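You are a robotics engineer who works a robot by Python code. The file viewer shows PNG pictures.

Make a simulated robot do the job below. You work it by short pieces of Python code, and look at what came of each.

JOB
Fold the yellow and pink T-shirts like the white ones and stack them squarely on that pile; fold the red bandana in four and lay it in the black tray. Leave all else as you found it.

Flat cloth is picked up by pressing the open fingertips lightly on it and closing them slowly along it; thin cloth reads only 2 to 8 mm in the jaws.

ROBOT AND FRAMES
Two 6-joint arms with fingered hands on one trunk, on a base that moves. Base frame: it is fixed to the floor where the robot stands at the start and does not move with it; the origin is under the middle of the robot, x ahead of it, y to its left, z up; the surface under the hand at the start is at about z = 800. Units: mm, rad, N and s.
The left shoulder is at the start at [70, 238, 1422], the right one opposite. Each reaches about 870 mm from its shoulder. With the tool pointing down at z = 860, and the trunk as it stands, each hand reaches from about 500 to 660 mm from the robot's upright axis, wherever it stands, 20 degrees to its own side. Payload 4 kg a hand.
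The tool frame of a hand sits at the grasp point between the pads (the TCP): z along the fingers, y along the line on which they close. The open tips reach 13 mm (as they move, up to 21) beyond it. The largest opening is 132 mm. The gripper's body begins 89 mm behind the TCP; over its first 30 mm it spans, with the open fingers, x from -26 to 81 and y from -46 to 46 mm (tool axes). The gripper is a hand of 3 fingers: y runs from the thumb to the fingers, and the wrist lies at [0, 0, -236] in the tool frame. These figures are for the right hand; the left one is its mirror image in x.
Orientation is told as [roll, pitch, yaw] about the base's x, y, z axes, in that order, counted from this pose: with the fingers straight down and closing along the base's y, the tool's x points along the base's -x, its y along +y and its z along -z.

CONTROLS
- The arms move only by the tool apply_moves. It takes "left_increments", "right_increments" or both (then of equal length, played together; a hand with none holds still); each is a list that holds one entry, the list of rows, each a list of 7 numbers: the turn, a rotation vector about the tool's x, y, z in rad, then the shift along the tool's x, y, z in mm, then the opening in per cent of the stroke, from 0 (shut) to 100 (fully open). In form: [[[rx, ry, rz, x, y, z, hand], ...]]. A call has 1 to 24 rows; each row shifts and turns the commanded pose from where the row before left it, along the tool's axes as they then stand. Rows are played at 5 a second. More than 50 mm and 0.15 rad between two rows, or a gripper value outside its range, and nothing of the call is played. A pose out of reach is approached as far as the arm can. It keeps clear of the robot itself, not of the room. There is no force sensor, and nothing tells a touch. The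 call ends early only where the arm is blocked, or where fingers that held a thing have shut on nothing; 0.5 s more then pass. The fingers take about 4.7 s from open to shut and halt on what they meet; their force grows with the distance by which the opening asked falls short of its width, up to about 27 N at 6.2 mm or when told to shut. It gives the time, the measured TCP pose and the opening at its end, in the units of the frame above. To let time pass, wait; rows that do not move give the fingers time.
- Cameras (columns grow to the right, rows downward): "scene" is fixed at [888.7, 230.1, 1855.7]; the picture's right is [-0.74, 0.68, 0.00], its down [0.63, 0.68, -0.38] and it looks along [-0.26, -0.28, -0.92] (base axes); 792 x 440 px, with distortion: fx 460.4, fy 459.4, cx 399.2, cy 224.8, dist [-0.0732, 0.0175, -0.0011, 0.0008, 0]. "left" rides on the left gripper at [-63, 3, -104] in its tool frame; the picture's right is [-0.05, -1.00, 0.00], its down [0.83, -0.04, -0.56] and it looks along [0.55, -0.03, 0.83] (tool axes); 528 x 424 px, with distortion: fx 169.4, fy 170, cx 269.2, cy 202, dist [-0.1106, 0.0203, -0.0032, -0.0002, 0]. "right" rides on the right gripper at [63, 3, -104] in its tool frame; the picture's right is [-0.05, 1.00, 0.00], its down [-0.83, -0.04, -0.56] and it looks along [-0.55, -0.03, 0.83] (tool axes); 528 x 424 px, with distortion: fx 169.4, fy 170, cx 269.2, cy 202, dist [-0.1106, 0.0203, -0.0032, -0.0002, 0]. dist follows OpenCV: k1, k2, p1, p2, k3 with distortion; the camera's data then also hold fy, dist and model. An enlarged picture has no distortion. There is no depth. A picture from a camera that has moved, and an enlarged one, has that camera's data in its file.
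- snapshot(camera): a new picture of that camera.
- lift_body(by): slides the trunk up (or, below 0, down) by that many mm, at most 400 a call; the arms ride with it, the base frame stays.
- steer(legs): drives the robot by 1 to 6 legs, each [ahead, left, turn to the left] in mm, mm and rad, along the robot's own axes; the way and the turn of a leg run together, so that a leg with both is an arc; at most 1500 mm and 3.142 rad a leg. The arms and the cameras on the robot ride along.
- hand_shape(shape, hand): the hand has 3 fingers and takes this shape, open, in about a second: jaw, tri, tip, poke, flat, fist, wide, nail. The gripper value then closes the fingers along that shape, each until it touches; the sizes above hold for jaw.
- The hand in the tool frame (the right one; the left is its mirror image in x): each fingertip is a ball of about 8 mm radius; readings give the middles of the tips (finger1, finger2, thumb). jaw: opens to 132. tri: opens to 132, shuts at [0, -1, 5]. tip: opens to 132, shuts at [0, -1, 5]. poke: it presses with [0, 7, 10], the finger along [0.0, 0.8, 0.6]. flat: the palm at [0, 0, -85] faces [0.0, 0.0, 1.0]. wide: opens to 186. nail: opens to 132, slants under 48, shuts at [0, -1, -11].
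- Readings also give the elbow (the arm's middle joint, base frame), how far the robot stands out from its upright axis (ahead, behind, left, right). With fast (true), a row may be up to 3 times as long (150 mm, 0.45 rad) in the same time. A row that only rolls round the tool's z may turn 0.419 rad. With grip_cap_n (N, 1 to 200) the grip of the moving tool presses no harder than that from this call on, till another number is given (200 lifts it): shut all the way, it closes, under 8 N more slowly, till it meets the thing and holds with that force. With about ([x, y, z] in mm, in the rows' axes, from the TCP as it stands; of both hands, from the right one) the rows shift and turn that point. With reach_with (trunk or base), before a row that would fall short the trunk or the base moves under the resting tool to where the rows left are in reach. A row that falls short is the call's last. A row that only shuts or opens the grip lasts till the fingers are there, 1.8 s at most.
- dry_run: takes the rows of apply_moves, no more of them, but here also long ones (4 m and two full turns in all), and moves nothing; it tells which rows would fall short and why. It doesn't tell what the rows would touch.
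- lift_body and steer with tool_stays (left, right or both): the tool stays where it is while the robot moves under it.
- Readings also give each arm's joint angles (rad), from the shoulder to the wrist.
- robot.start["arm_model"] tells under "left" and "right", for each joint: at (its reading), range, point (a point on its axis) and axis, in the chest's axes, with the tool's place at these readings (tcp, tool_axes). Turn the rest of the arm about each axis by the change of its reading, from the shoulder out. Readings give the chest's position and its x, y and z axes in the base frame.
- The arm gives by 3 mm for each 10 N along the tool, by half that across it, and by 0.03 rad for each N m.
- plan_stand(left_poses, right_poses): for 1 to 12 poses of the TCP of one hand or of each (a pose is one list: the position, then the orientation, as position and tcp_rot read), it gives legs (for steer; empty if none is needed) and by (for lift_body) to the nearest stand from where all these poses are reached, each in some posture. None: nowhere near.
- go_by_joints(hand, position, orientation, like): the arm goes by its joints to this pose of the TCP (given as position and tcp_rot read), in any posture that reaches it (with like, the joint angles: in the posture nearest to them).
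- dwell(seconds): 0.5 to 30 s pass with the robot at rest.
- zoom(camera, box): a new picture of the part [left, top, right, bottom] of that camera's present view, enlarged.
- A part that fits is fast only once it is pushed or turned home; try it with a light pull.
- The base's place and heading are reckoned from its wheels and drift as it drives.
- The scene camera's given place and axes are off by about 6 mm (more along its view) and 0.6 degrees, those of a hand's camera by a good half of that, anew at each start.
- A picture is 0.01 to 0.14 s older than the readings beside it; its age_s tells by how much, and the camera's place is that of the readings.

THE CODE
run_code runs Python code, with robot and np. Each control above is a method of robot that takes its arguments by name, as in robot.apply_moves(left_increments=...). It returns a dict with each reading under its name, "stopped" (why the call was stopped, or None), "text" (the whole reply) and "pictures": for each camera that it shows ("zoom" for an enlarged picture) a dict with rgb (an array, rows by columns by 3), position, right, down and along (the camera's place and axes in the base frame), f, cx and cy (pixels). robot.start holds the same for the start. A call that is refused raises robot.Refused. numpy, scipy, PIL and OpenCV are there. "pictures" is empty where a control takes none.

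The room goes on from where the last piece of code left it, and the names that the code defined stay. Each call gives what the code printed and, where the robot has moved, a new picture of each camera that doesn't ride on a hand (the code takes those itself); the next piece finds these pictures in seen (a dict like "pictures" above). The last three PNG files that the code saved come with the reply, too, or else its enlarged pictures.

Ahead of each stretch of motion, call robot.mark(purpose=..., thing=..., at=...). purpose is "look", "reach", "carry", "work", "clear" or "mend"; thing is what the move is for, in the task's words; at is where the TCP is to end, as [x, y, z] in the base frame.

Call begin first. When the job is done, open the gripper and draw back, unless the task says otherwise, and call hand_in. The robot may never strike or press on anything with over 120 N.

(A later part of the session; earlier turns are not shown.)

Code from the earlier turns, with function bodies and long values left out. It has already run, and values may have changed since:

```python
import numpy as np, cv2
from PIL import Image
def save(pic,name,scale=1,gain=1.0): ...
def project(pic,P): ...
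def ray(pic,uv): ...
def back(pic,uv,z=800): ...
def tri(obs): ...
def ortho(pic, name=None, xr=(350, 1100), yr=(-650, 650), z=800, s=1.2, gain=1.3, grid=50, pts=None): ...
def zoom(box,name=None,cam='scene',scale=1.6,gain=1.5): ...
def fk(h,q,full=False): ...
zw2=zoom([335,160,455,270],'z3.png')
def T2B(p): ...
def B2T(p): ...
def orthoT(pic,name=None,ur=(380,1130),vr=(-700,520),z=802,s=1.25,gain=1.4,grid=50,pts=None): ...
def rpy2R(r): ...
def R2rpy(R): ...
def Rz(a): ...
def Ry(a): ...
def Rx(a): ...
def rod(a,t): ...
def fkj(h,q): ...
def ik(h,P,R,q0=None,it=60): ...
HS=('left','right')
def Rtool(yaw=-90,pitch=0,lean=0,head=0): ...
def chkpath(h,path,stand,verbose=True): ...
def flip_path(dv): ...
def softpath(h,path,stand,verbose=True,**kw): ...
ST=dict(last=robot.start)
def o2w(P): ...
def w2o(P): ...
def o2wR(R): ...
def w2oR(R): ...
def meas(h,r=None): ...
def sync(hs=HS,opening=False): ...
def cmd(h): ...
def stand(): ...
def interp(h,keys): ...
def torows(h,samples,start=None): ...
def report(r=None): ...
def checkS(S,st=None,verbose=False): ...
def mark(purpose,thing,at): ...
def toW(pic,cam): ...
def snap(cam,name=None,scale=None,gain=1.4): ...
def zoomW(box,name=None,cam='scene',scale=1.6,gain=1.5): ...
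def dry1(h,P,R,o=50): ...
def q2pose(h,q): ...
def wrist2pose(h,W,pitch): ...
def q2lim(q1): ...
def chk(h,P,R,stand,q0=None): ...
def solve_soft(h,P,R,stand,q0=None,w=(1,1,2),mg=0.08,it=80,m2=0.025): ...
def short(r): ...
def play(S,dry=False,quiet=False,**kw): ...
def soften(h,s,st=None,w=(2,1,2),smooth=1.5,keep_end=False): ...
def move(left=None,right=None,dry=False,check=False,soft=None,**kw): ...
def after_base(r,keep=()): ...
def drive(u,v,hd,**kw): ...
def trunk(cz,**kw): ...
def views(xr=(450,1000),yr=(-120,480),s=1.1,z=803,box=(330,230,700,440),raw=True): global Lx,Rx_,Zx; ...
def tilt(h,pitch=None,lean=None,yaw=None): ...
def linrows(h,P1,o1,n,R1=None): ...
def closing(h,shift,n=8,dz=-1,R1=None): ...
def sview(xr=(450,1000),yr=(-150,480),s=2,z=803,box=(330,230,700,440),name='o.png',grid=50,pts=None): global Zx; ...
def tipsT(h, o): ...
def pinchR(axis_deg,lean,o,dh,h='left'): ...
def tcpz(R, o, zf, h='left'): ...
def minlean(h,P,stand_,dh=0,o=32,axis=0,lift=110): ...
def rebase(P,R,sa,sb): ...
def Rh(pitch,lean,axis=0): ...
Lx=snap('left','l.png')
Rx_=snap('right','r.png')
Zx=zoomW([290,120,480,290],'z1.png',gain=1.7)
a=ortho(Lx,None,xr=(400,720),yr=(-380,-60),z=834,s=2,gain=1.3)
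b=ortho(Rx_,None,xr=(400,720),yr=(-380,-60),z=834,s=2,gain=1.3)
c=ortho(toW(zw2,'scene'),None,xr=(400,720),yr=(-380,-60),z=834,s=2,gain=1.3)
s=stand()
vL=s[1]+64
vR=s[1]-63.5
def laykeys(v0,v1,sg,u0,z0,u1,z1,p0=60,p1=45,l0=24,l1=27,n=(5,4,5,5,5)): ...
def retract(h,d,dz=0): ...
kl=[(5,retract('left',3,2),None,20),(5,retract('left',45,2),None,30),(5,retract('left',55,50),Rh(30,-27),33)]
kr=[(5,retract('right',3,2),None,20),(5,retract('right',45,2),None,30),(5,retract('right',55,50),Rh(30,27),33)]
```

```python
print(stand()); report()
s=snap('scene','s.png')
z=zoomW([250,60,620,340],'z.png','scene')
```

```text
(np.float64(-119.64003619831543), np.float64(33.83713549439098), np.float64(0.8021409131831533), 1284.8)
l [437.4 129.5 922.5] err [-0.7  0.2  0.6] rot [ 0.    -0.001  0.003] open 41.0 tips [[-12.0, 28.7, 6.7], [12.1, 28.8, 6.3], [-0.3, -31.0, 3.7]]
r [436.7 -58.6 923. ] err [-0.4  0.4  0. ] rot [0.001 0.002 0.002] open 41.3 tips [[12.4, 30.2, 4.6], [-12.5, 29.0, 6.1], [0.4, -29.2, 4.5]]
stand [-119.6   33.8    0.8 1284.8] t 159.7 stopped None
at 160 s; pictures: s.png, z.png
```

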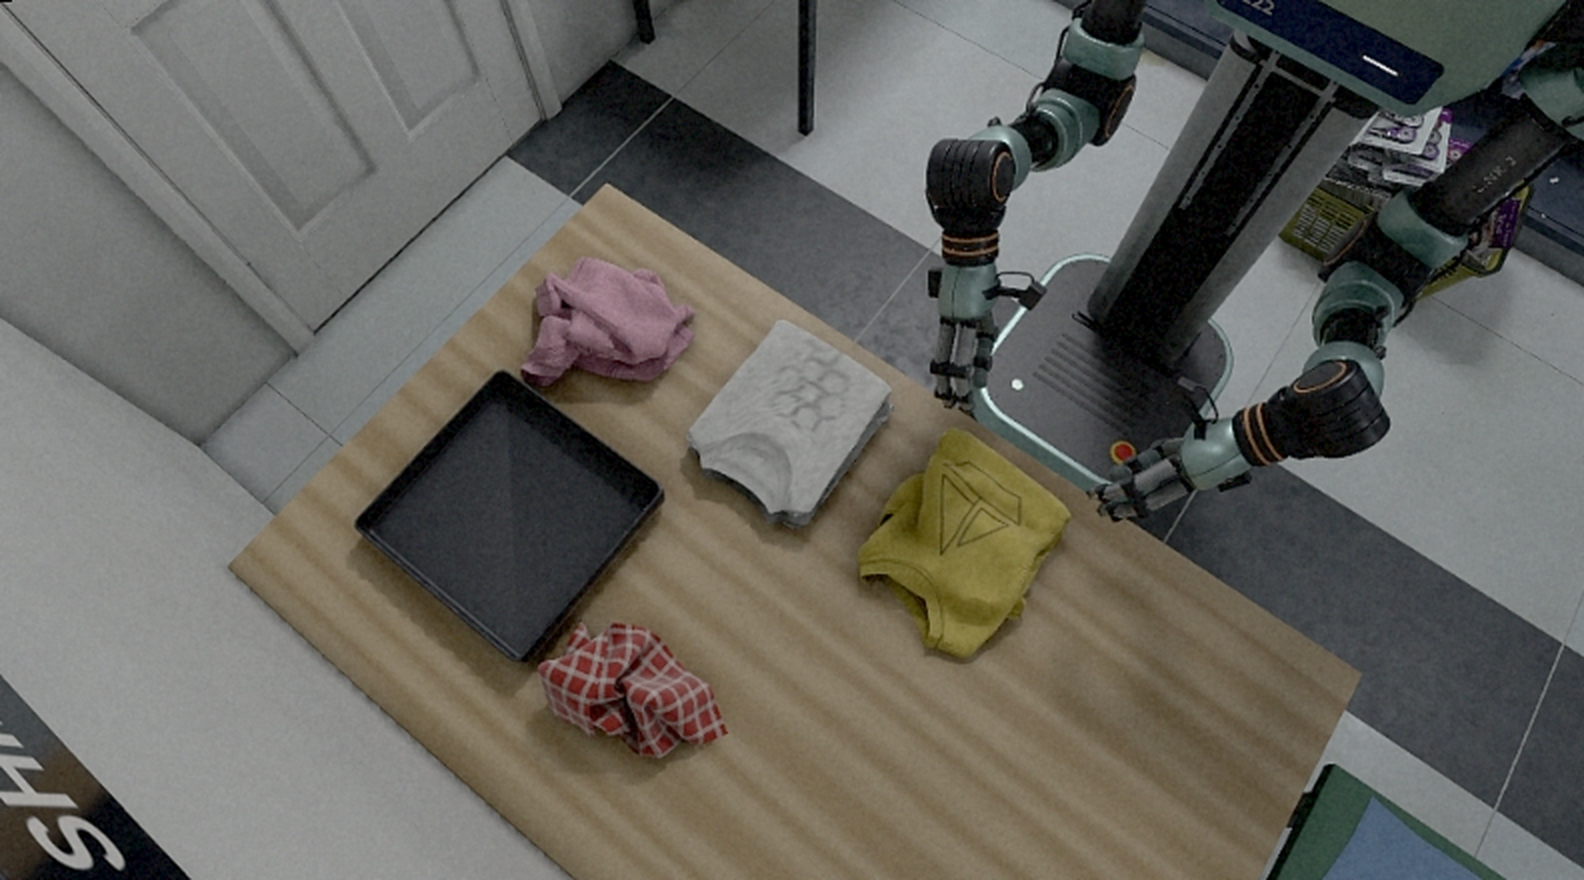

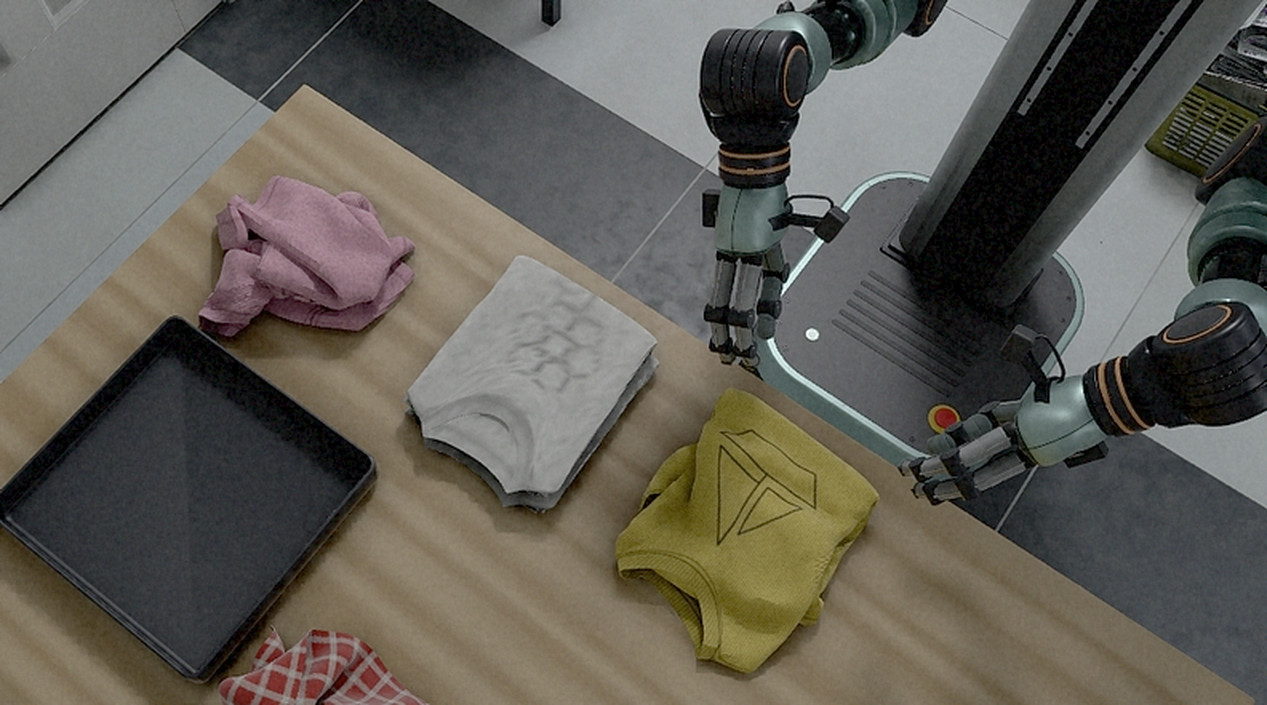

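```python
views(xr=(380,740),yr=(-340,200),s=1.4,z=815,box=(330,130,560,350))
l=snap('left'); r=snap('right')
from PIL import Image
im=np.hstack([l['rgb'],r['rgb']])
Image.fromarray(np.clip(im.astype(float)*1.3,0,255).astype(np.uint8)).resize((1900,763),Image.LANCZOS).save('lr.png')
```

```text
at 160 s; pictures: z1.png, o.png, lr.png
```

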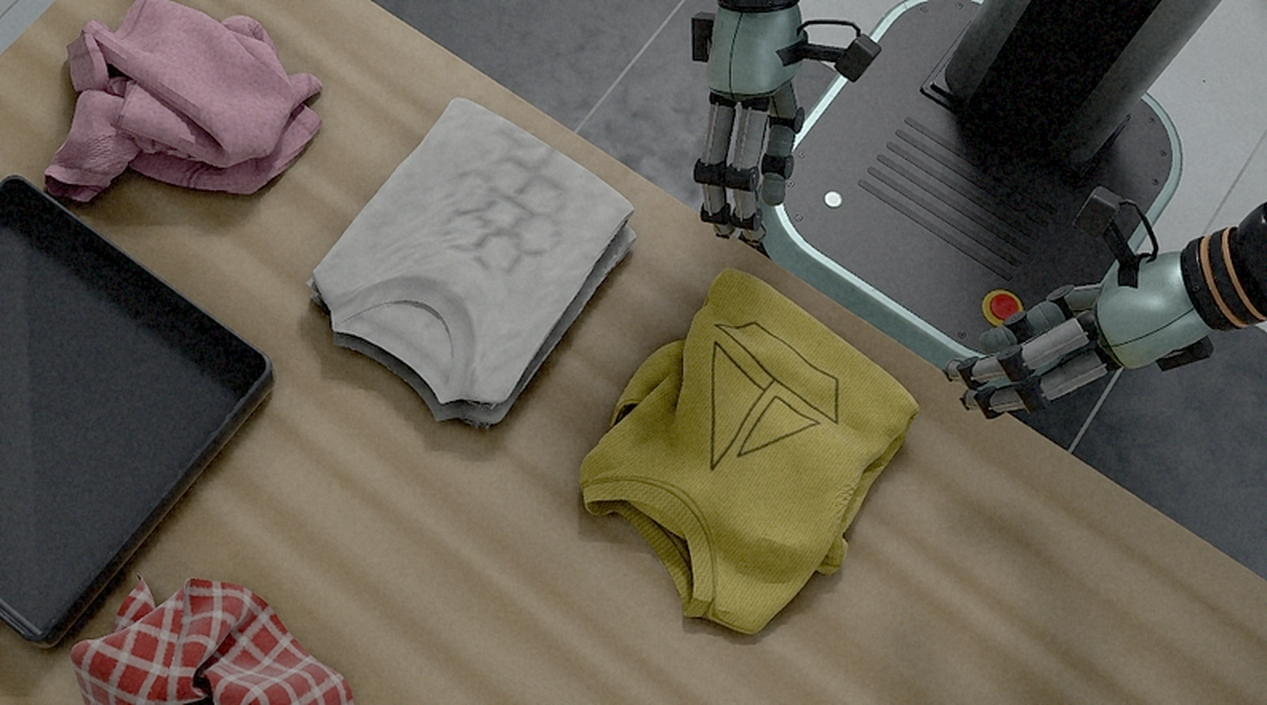

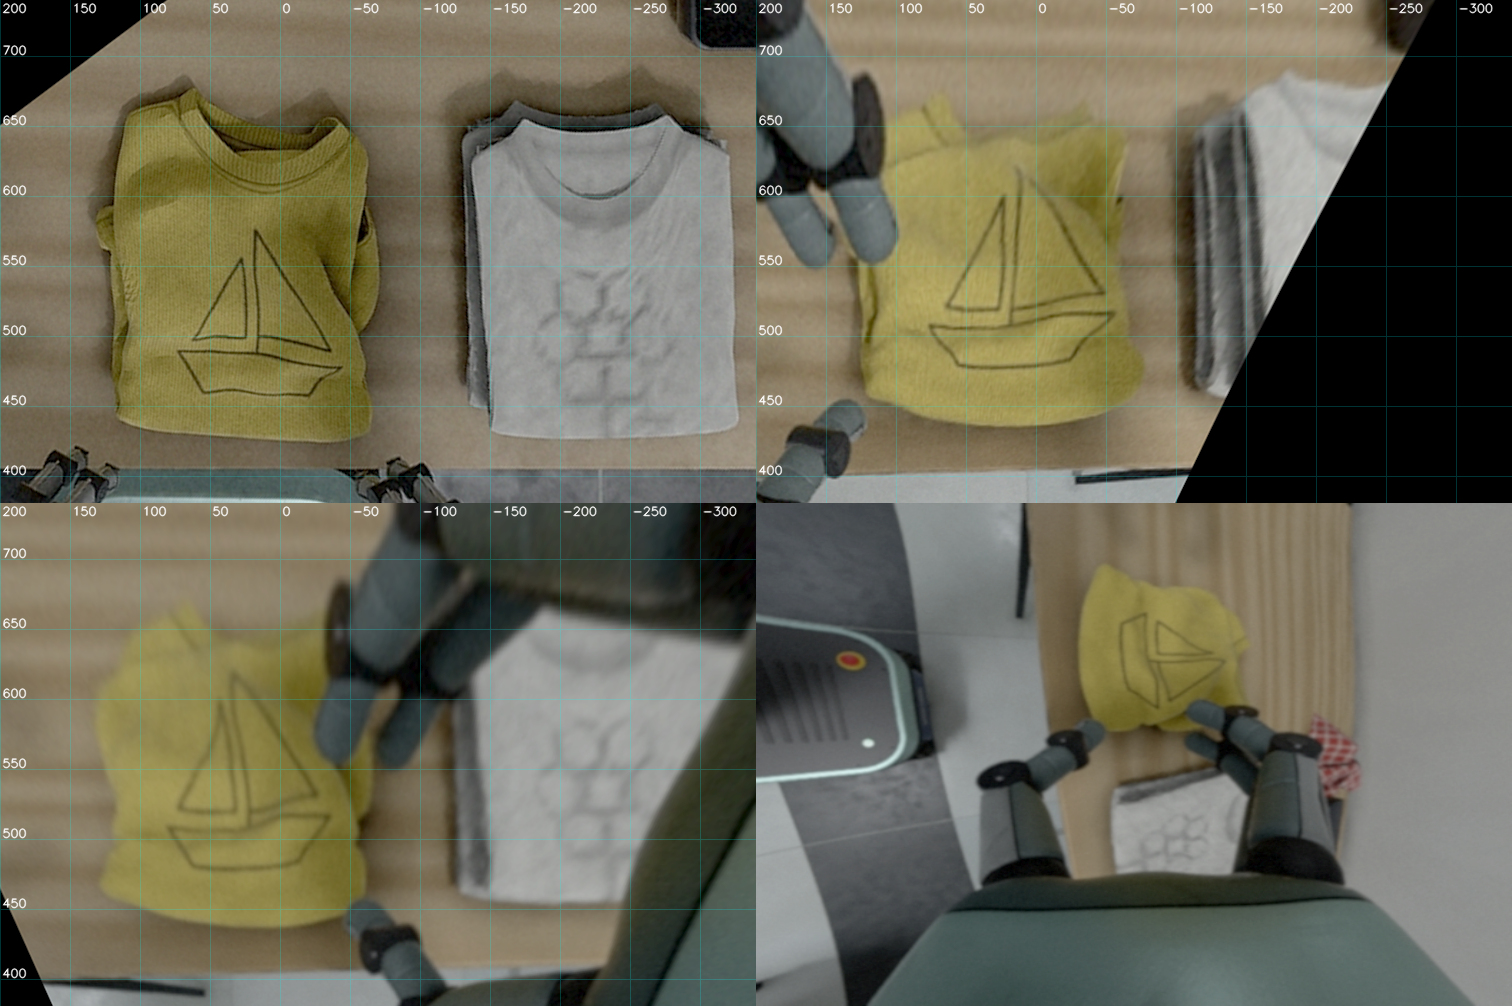

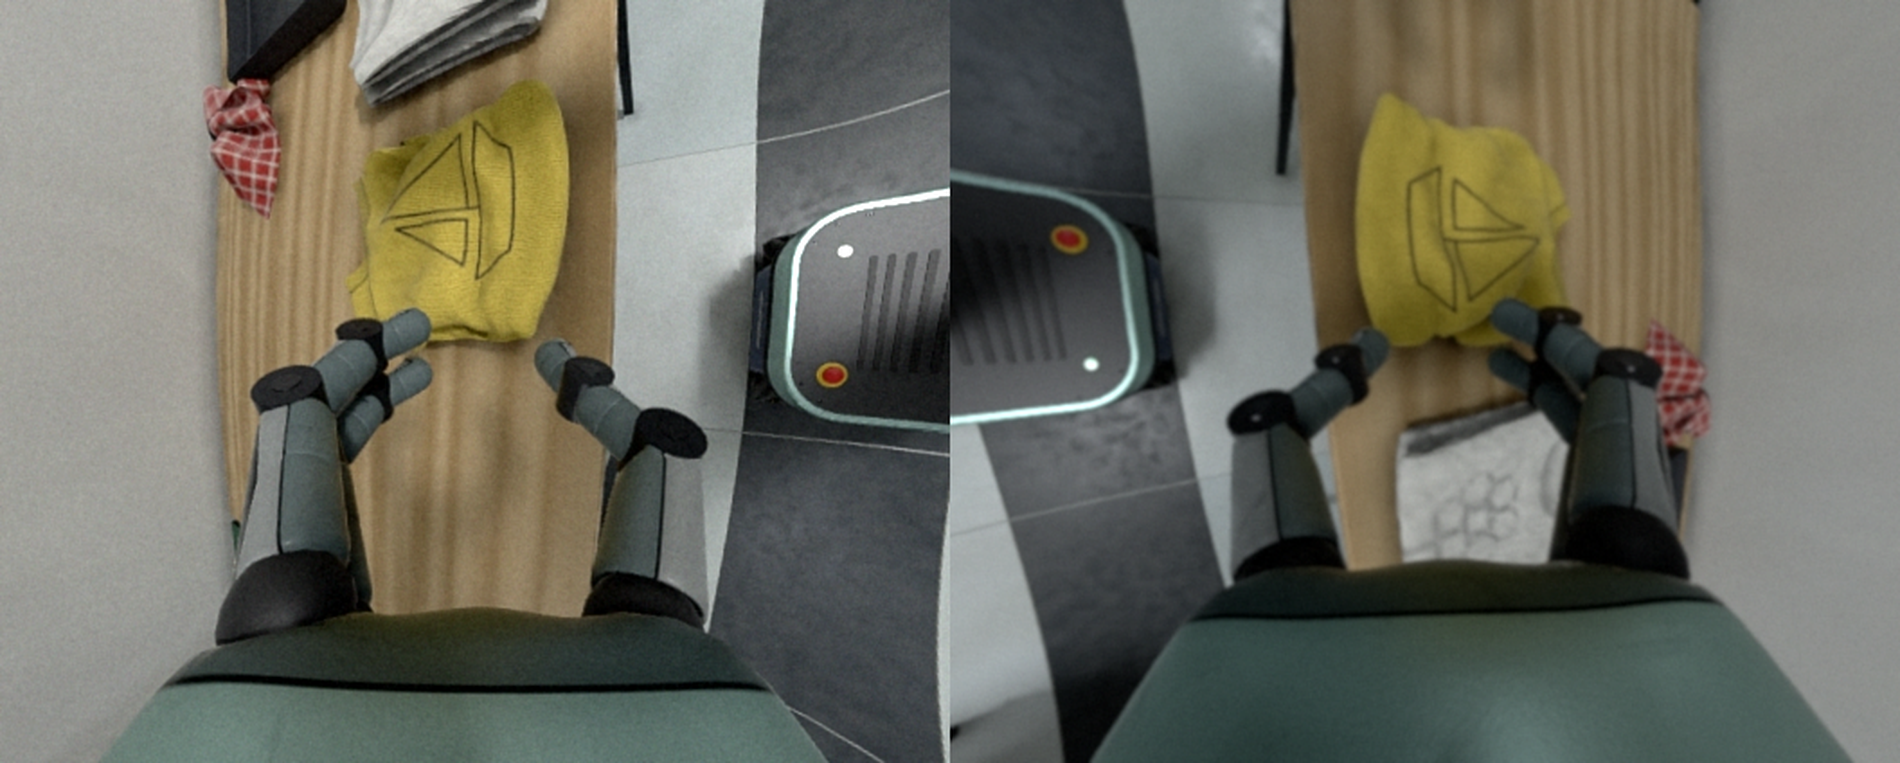

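```python
np.set_printoptions(precision=2,suppress=True)
for lean in (-27,27):
    R,p=pinchR(0,lean,44,8,'left' if lean<0 else 'right'); print(lean,p,R, tcpz(R,44,802,'left' if lean<0 else 'right'))
print(laykeys(100,100,-1,712,1062,470,840))
print(closing('left',(-10,0),4))
```

```text
-27 13.858347664140146 [[ 0.11  0.97  0.21]
 [ 0.89  0.   -0.45]
 [-0.44  0.24 -0.87]] 820.4675868530442
27 13.858347664140133 [[-0.11  0.97  0.21]
 [ 0.89  0.    0.45]
 [ 0.44  0.24 -0.87]] 820.4675868530442
[(5, (712, 100, 1062), array([[ 0.35,  0.5 ,  0.79],
       [ 0.91,  0.  , -0.41],
       [-0.2 ,  0.87, -0.46]]), 0), (4, (663.6, 100.0, 1035.36), array([[ 0.35,  0.54,  0.76],
       [ 0.91,  0.  , -0.42],
       [-0.23,  0.84, -0.5 ]]), 0), (5, (591.0, 100.0, 964.3199999999999), array([[ 0.34,  0.61,  0.72],
       [ 0.9 ,  0.  , -0.43],
       [-0.26,  0.79, -0.55]]), 0), (5, (523.24, 100.0, 893.28), array([[ 0.33,  0.67,  0.67],
       [ 0.9 ,  0.  , -0.44],
       [-0.3 ,  0.75, -0.6 ]]), 0), (5, (470, 100, 840), array([[ 0.32,  0.71,  0.63],
       [ 0.89,  0.  , -0.45],
       [-0.32,  0.71, -0.63]]), 0)]
[(array([435.61, 129.28, 921.67]), array([[ 0.24,  0.87,  0.44],
       [ 0.87, -0.  , -0.49],
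       [-0.42,  0.5 , -0.76]]), np.float64(24.75)), (array([433.11, 129.28, 921.42]), array([[ 0.24,  0.87,  0.44],
       [ 0.87, -0.  , -0.49],
       [-0.42,  0.5 , -0.76]]), np.float64(16.5)), (array([430.61, 129.28, 921.17]), array([[ 0.24,  0.87,  0.44],
       [ 0.87, -0.  , -0.49],
       [-0.42,  0.5 , -0.76]]), np.float64(8.25)), (array([428.11, 129.28, 920.92]), array([[ 0.24,  0.87,  0.44],
       [ 0.87, -0.  , -0.49],
       [-0.42,  0.5 , -0.76]]), np.float64(0.0)), (array([428.11, 129.28, 920.92]), array([[ 0.24,  0.87,  0.44],
       [ 0.87, -0.  , -0.49],
       [-0.42,  0.5 , -0.76]]), np.float64(0.0)), (array([428.11, 129.28, 920.92]), array([[ 0.24,  0.87,  0.44],
       [ 0.87, -0.  , -0.49],
       [-0.42,  0.5 , -0.76]]), np.float64(0.0))]
at 160 s; pictures: none, as the robot has not moved
```

```python
st=stand()
for h,v in (('left',97),('right',-43)):
    print(h,minlean(h,np.array([460,v,820.]),st,8,44,0))
```

```text
left 30
right 24
at 160 s; pictures: none, as the robot has not moved
```

```python
RL,pl=pinchR(0,-30,44,8,'left'); RR,pr=pinchR(0,27,44,8,'right')
zl=tcpz(RL,44,802.5,'left'); zr=tcpz(RR,44,802.5,'right')
PL=np.array([459,97,zl]); PR=np.array([457,-31,zr])
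print(pl,pr,zl,zr); print(PL+tipsT('left',44)@RL.T); print(PR+tipsT('right',44)@RR.T)
o=44/1.32
mark('reach','yellow T-shirt',PL)
S=move(left=[(5,PL+[-3,6,35],RL,o),(4,PL,RL,o)],right=[(5,PR+[-3,-6,35],RR,o),(4,PR,RR,o)],soft=True,check=True)
```

```text
14.328870163785735 13.858347664140133 821.1185621866101 820.9675868530442
[[490.84 104.84 818.5 ]
 [487.87  84.06 830.13]
 [430.03  95.2  810.5 ]]
[[486.1  -17.99 829.08]
 [488.71 -39.38 818.5 ]
 [427.96 -29.37 810.5 ]]
left rows 9 max step 17.7 0.077 max dq 0.11 margin (np.float64(0.03), 1, [0.28, -0.13, 0.0, 1.7, 0.41, -1.59, -0.03])
right rows 9 max step 17.5 0.079 max dq 0.1 margin (np.float64(0.03), 1, [0.26, -0.13, 0.0, 1.75, 0.35, -1.6, 0.01])
at 160 s; pictures: none, as the robot has not moved
```

```python
play(S)
views(xr=(380,740),yr=(-340,200),s=1.4,z=815,box=(400,170,560,350))
```

```text
l [458.5  96.8 822.5] err [-0.5 -0.2  1.4] rot [-0. -0.  0.] open 41.0 tips [[-12.0, 28.7, 6.7], [12.1, 28.8, 6.3], [-0.2, -30.5, 4.1]]
r [456.9 -31.5 822.4] err [-0.1 -0.5  1.4] rot [ 0. -0. -0.] open 42.1 tips [[12.4, 30.2, 4.6], [-12.1, 29.8, 5.0], [0.4, -29.2, 4.5]]
stand [-119.6   33.8    0.8 1284.9] t 162.1 stopped None
at 162 s; pictures: scene, l.png, z1.png, o.png
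```

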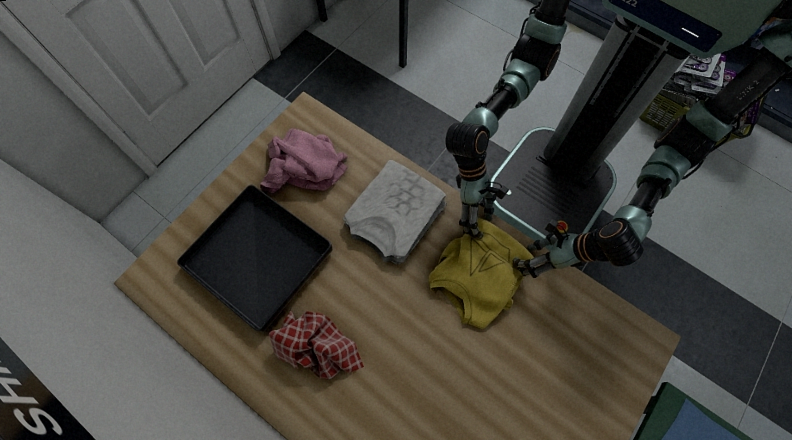

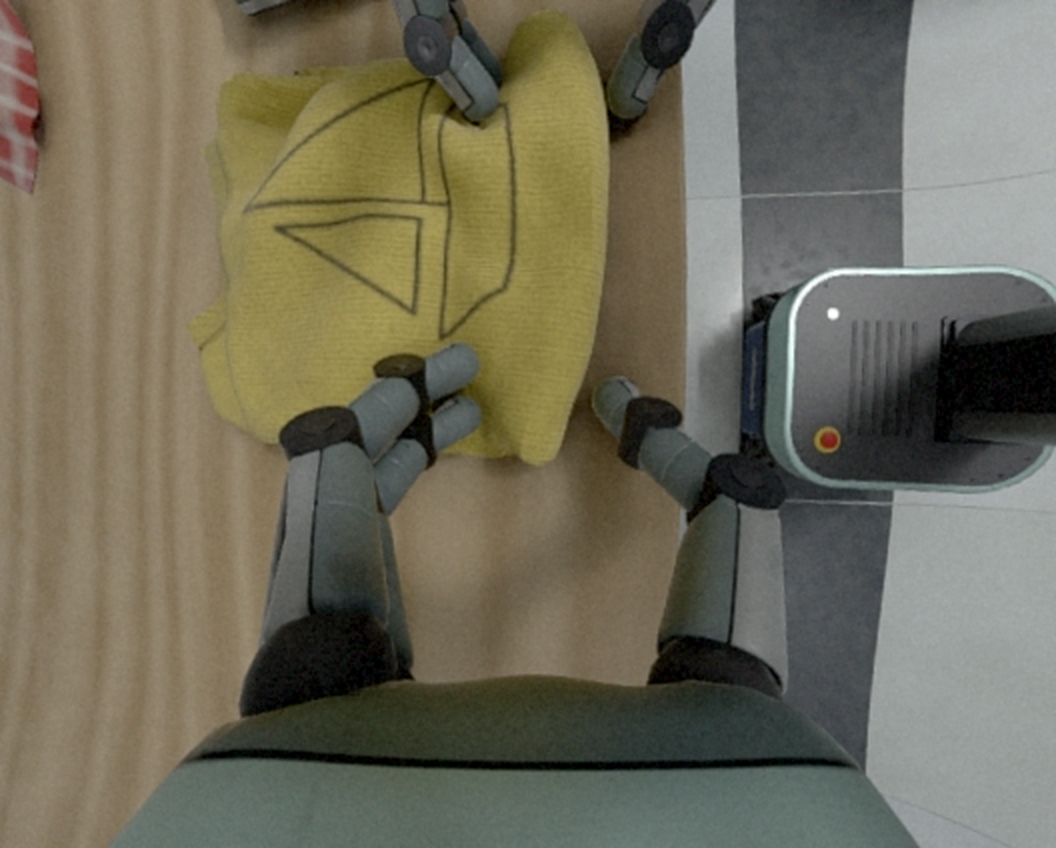

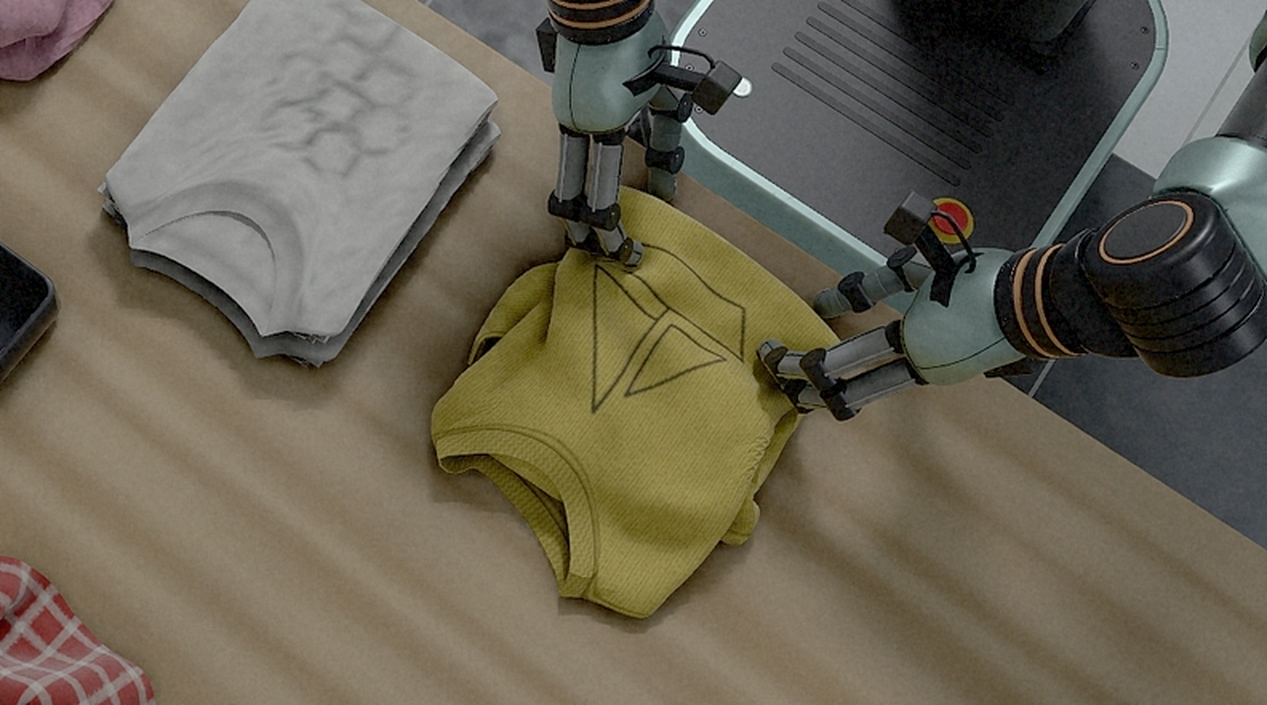

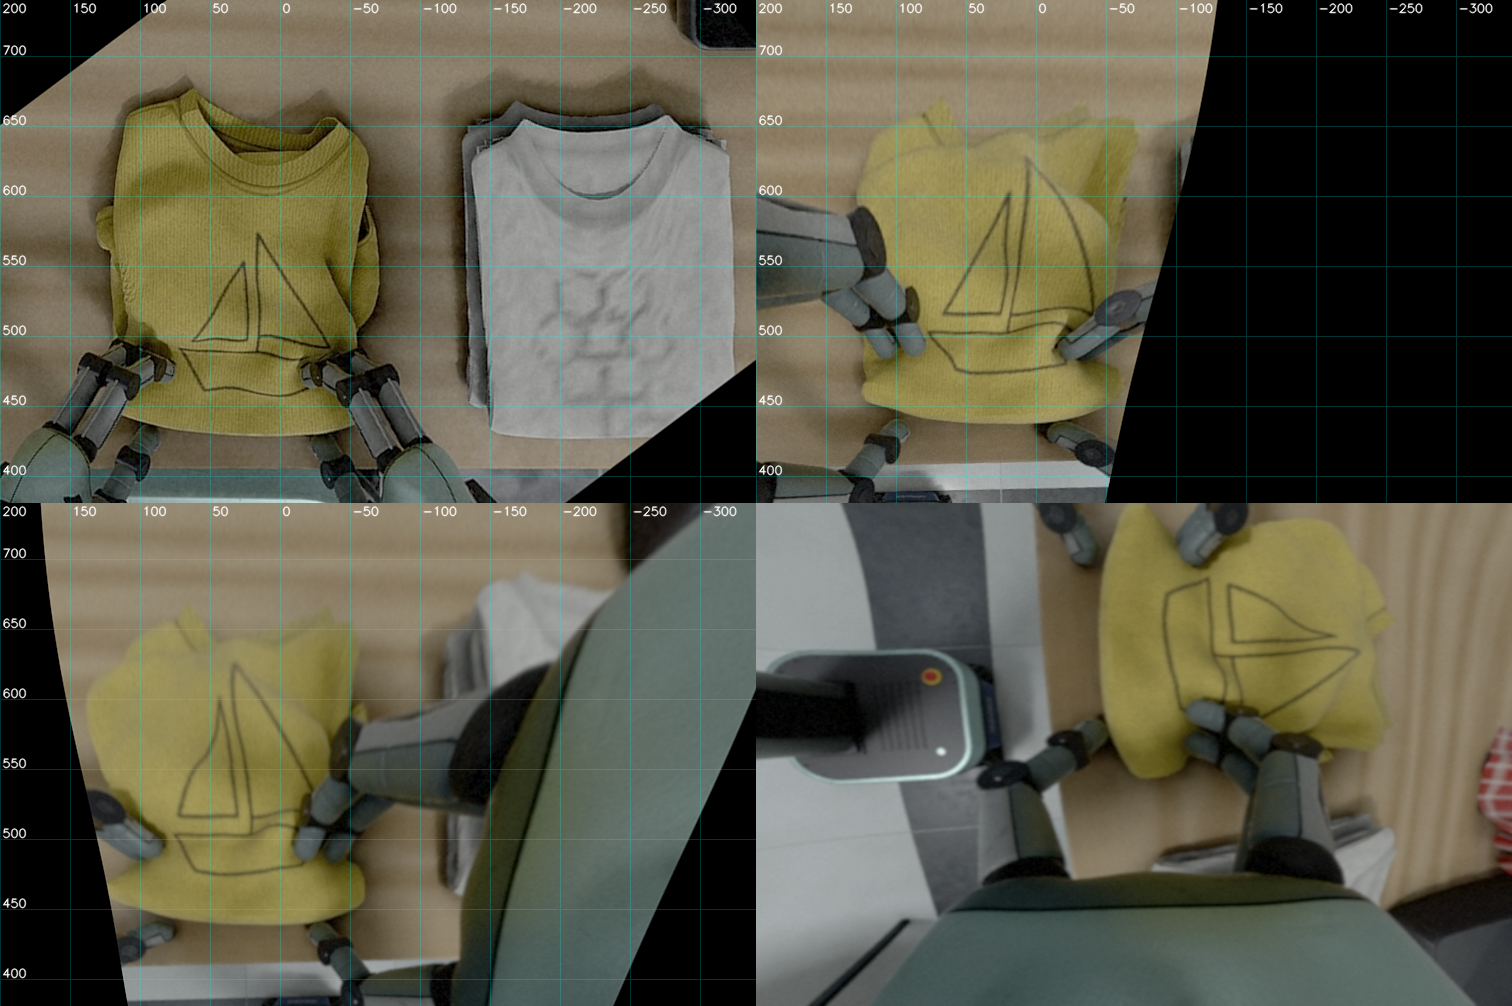

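```python
mark('work','yellow T-shirt',cmd('left')[0]+[-16,0,0])
S={h:closing(h,(-16,0),9,dz=0) for h in ('left','right')}
checkS(S); play(S)
views(xr=(380,740),yr=(-340,200),s=1.4,z=815,box=(400,170,560,350))
```

```text
left rows 11 max step 1.8 0.0 max dq 0.01 margin (np.float64(0.02), 4, [0.35, -0.14, 0.0, 1.36, 0.43, -1.48, -0.04])
right rows 11 max step 1.8 0.0 max dq 0.01 margin (np.float64(0.02), 8, [0.31, -0.14, 0.0, 1.45, 0.36, -1.51, 0.0])
l [442.9  97.3 821.5] err [-0.1  0.3  0.4] rot [ 0. -0.  0.] open 14.6 tips [[-11.9, 9.7, 3.8], [12.7, 12.0, 3.2], [-0.4, -8.9, 1.3]]
r [441.8 -31.3 822.5] err [ 0.8 -0.3  1.5] rot [ 0. -0. -0.] open 14.3 tips [[11.8, 12.2, 4.3], [-13.2, 13.2, 4.1], [-0.4, -8.5, 0.4]]
stand [-119.6   33.8    0.8 1284.9] t 164.4 stopped None
at 165 s; pictures: scene, l.png, z1.png, o.png
```

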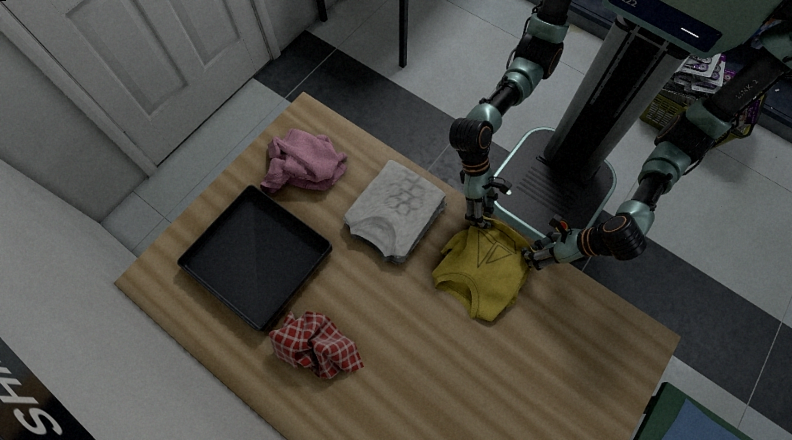

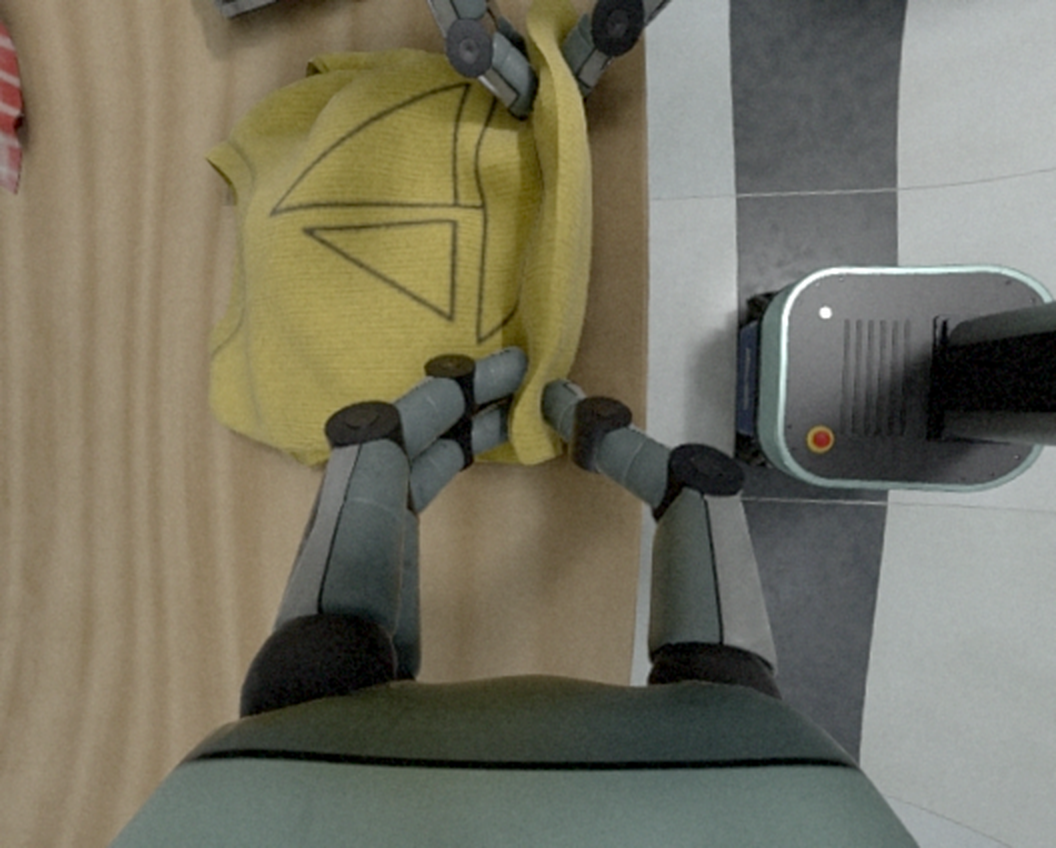

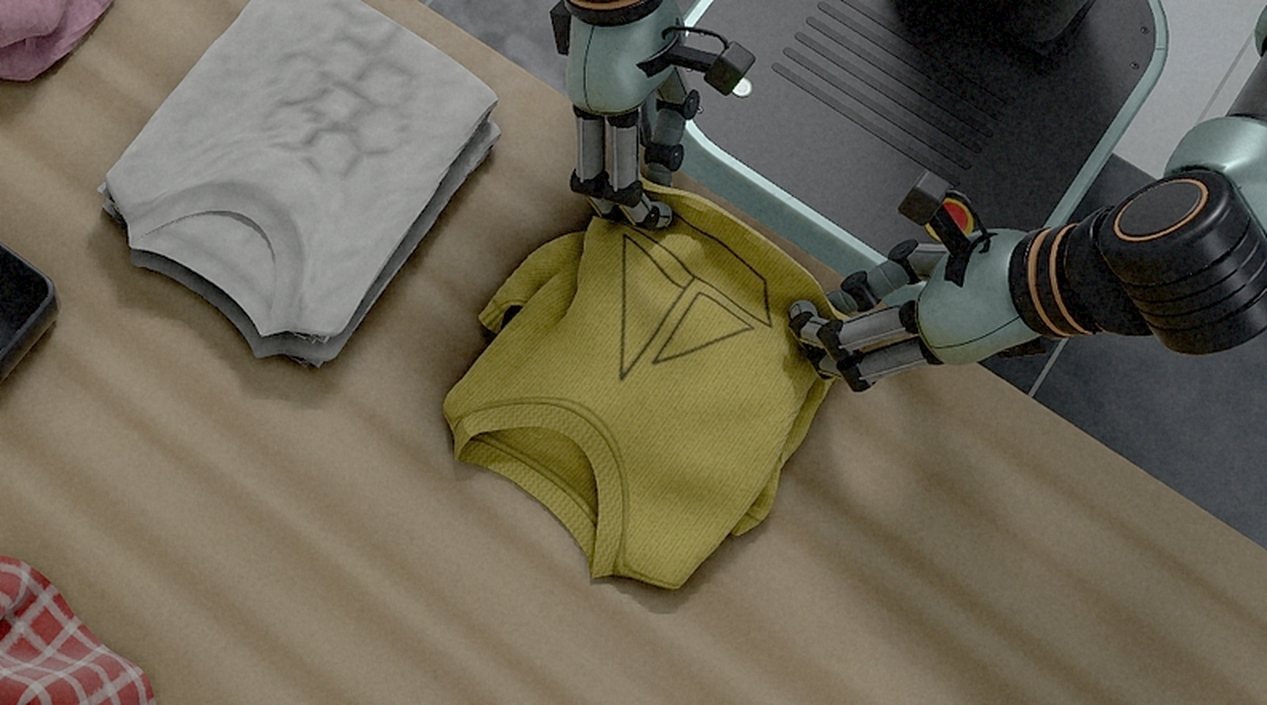

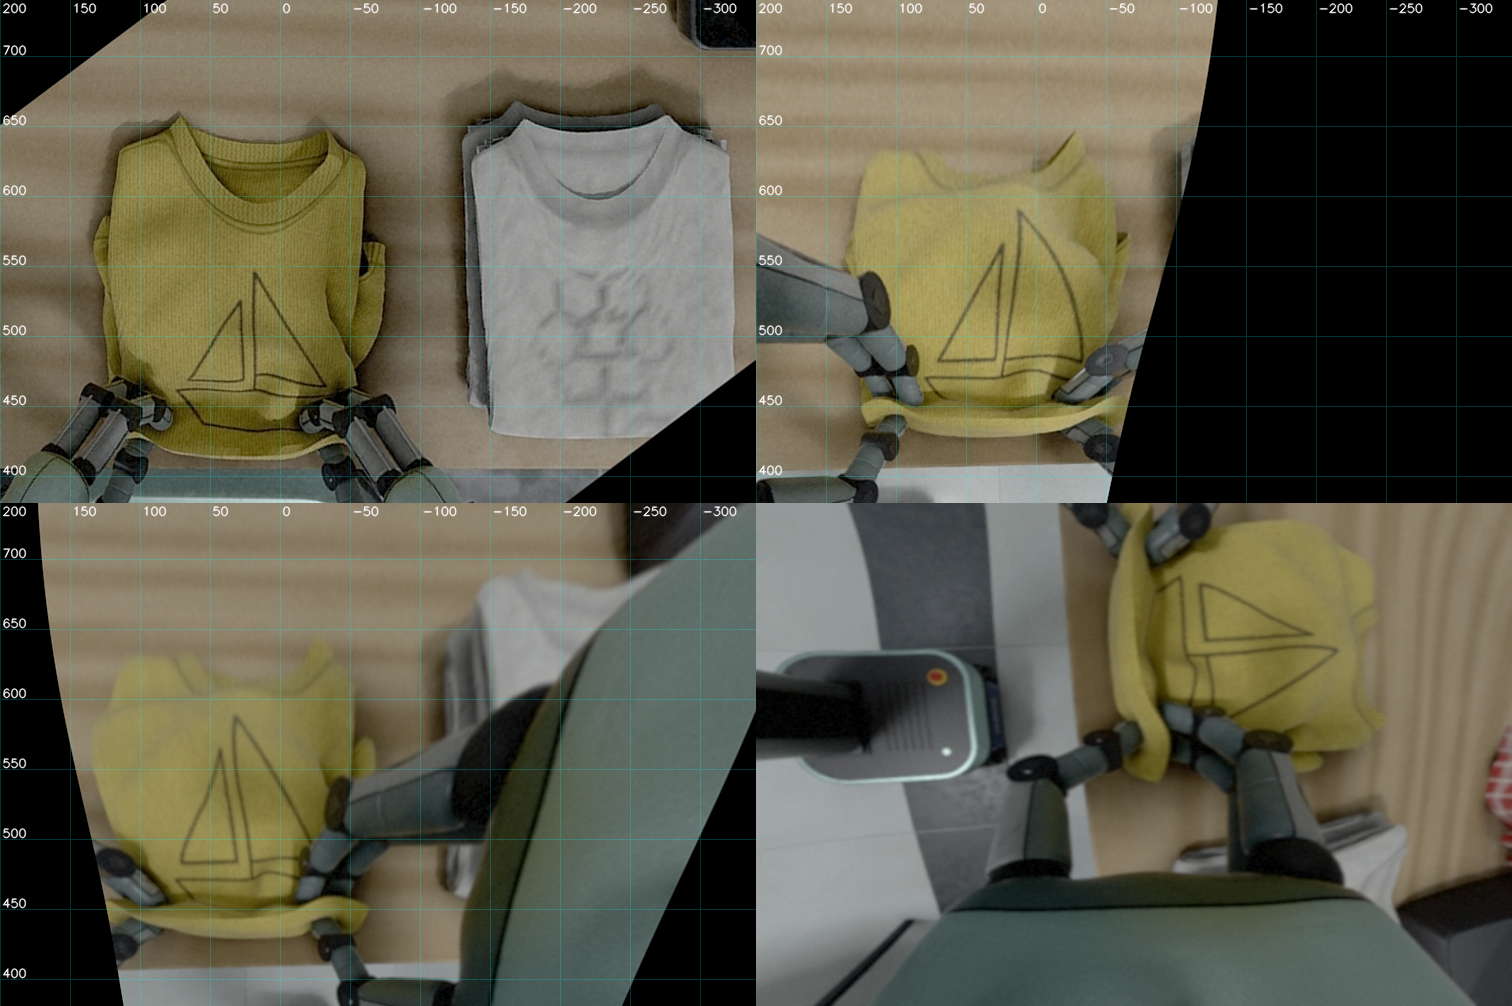

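```python
def liftkeys(v,sg):
    return [(5,(490,v,880),Rh(30,sg*29),0),(5,(580,v,965),Rh(47,sg*27),0),(5,(660,v,1050),Rh(57,sg*25),0),(5,(700,v,1115),Rh(62,sg*24),0)]
S=move(left=liftkeys(97,-1),right=liftkeys(-31,1),soft=True,check=True)
for h in S:
    P,R,o=S[h][-1]; print(h,P,R[:,2],R[:,1])
play(S,dry=True)
```

```text
left rows 20 max step 26.7 0.065 max dq 0.05 margin (np.float64(0.03), 5, [0.36, -0.13, 0.0, 1.5, 0.49, -1.33, -0.17])
right rows 20 max step 26.6 0.068 max dq 0.05 margin (np.float64(0.03), 0, [0.3, -0.13, 0.0, 1.46, 0.39, -1.5, -0.01])
left [ 700.   97. 1115.] [ 0.81 -0.41 -0.43] [0.47 0.   0.88]
right [ 700.  -31. 1115.] [ 0.81  0.41 -0.43] [0.47 0.   0.88]
DRY: ['every row is in reach']
at 165 s; pictures: scene
```

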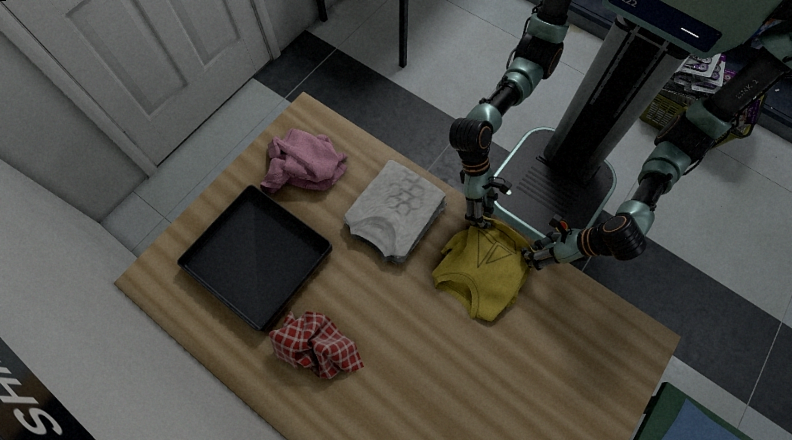

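```python
mark('carry','yellow T-shirt',(700,97,1115))
play(S)
Lx=snap('left');Rx_=snap('right');Zx=zoomW((370,230,590,400),'z1.png')
def lr(name='lr.png',g=1.3):
    im=np.hstack([Lx['rgb'],Rx_['rgb']])
    Image.fromarray(np.clip(im.astype(float)*g,0,255).astype(np.uint8)).resize((1900,763),Image.LANCZOS).save(name)
lr()
```

```text
l [ 700.5   97.2 1114.8] err [ 0.5  0.2 -0.2] rot [-0.  0. -0.] open 11.1 tips [[-12.2, 10.7, 4.1], [12.5, 11.7, 4.6], [0.1, -6.9, 0.5]]
r [ 699.6  -31.1 1114.9] err [-0.4 -0.1 -0.1] rot [-0.  0.  0.] open 11.6 tips [[12.1, 12.0, 4.9], [-12.7, 12.3, 3.6], [0.2, -7.3, -0.3]]
stand [-119.6   33.8    0.8 1284.8] t 170.1 stopped None
at 170 s; pictures: scene, z1.png, lr.png
```

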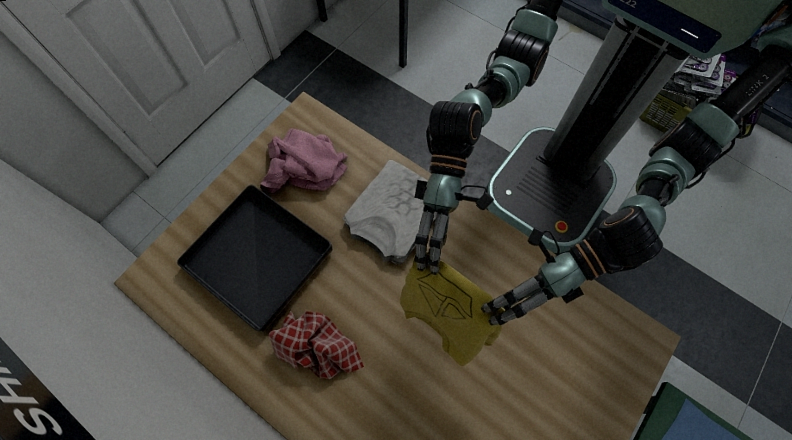

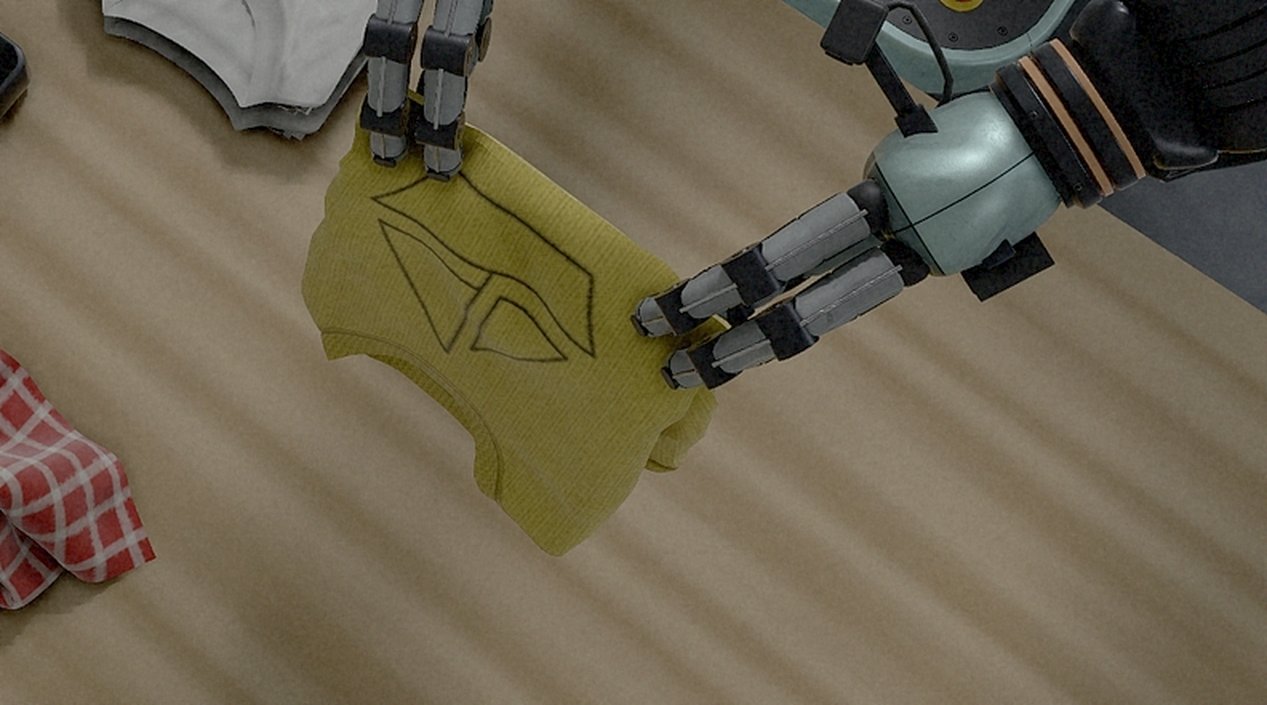

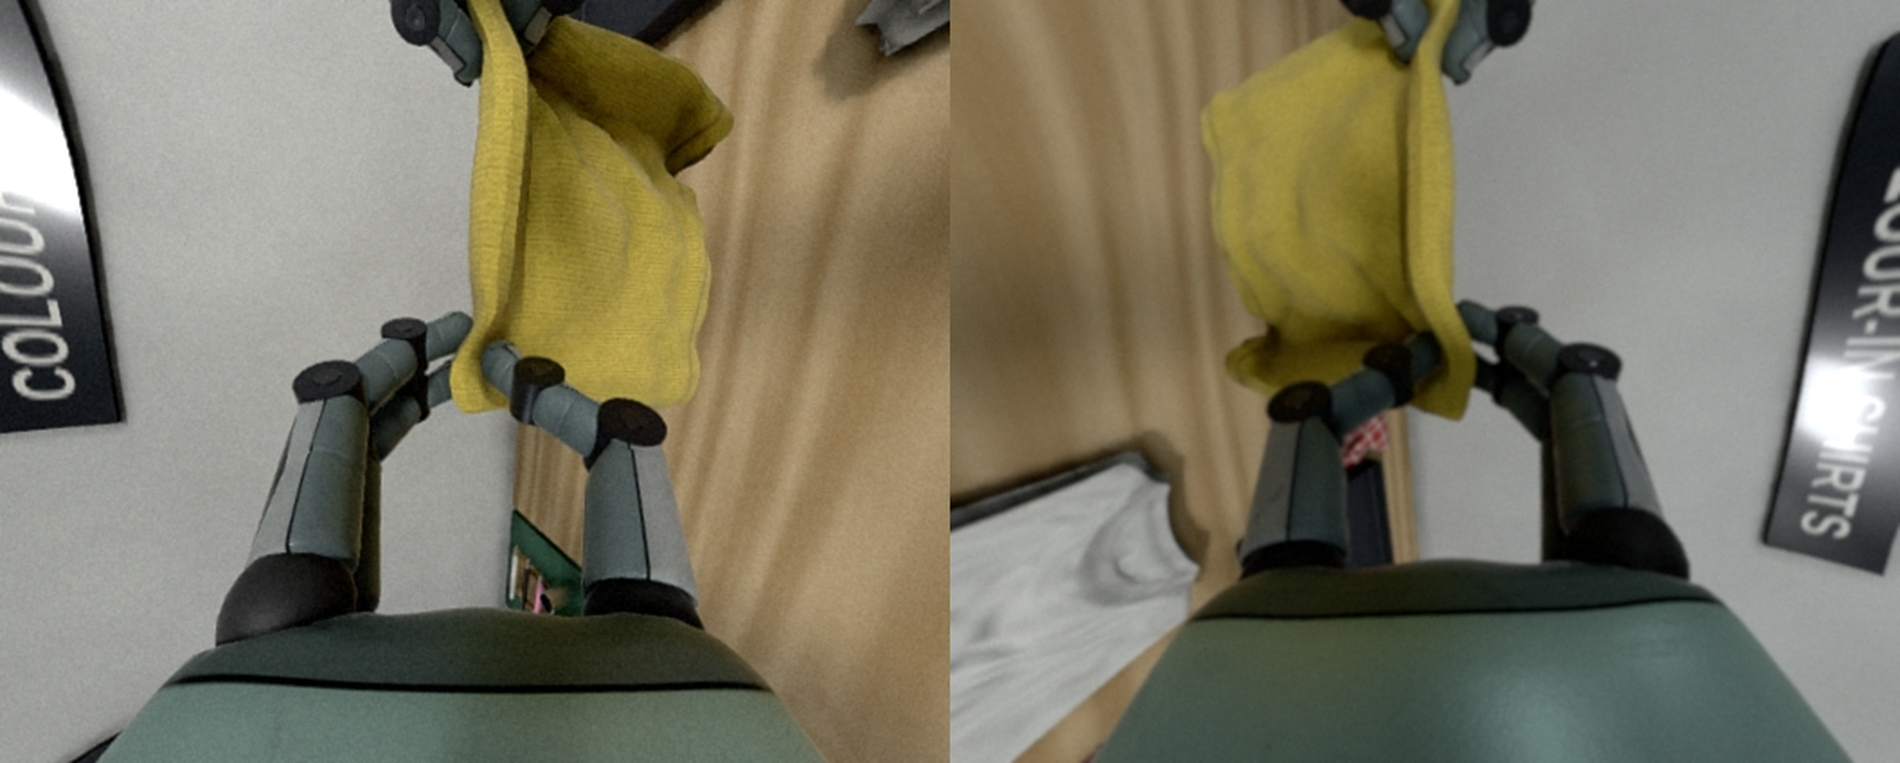

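```python
k=1.8
print('hem L',tri([(Lx,(690/k,395/k)),(Rx_,(258/k,105/k))]))
print('hem R',tri([(Lx,(730/k,125/k)),(Rx_,(278/k,360/k))]))
zl=zoomW((230,0,430,240),'zl.png','left'); zr=zoomW((110,0,310,240),'zr.png','right')
```

```text
hem L (array([700.78, 131.07, 945.42]), [array([-2.5, -0.6]), array([-3. , -0.9])])
hem R (array([689.1 , -39.43, 961.38]), [array([-3.3,  0.5]), array([-2.9,  0.1])])
at 170 s; pictures: zl.png, zr.png
```

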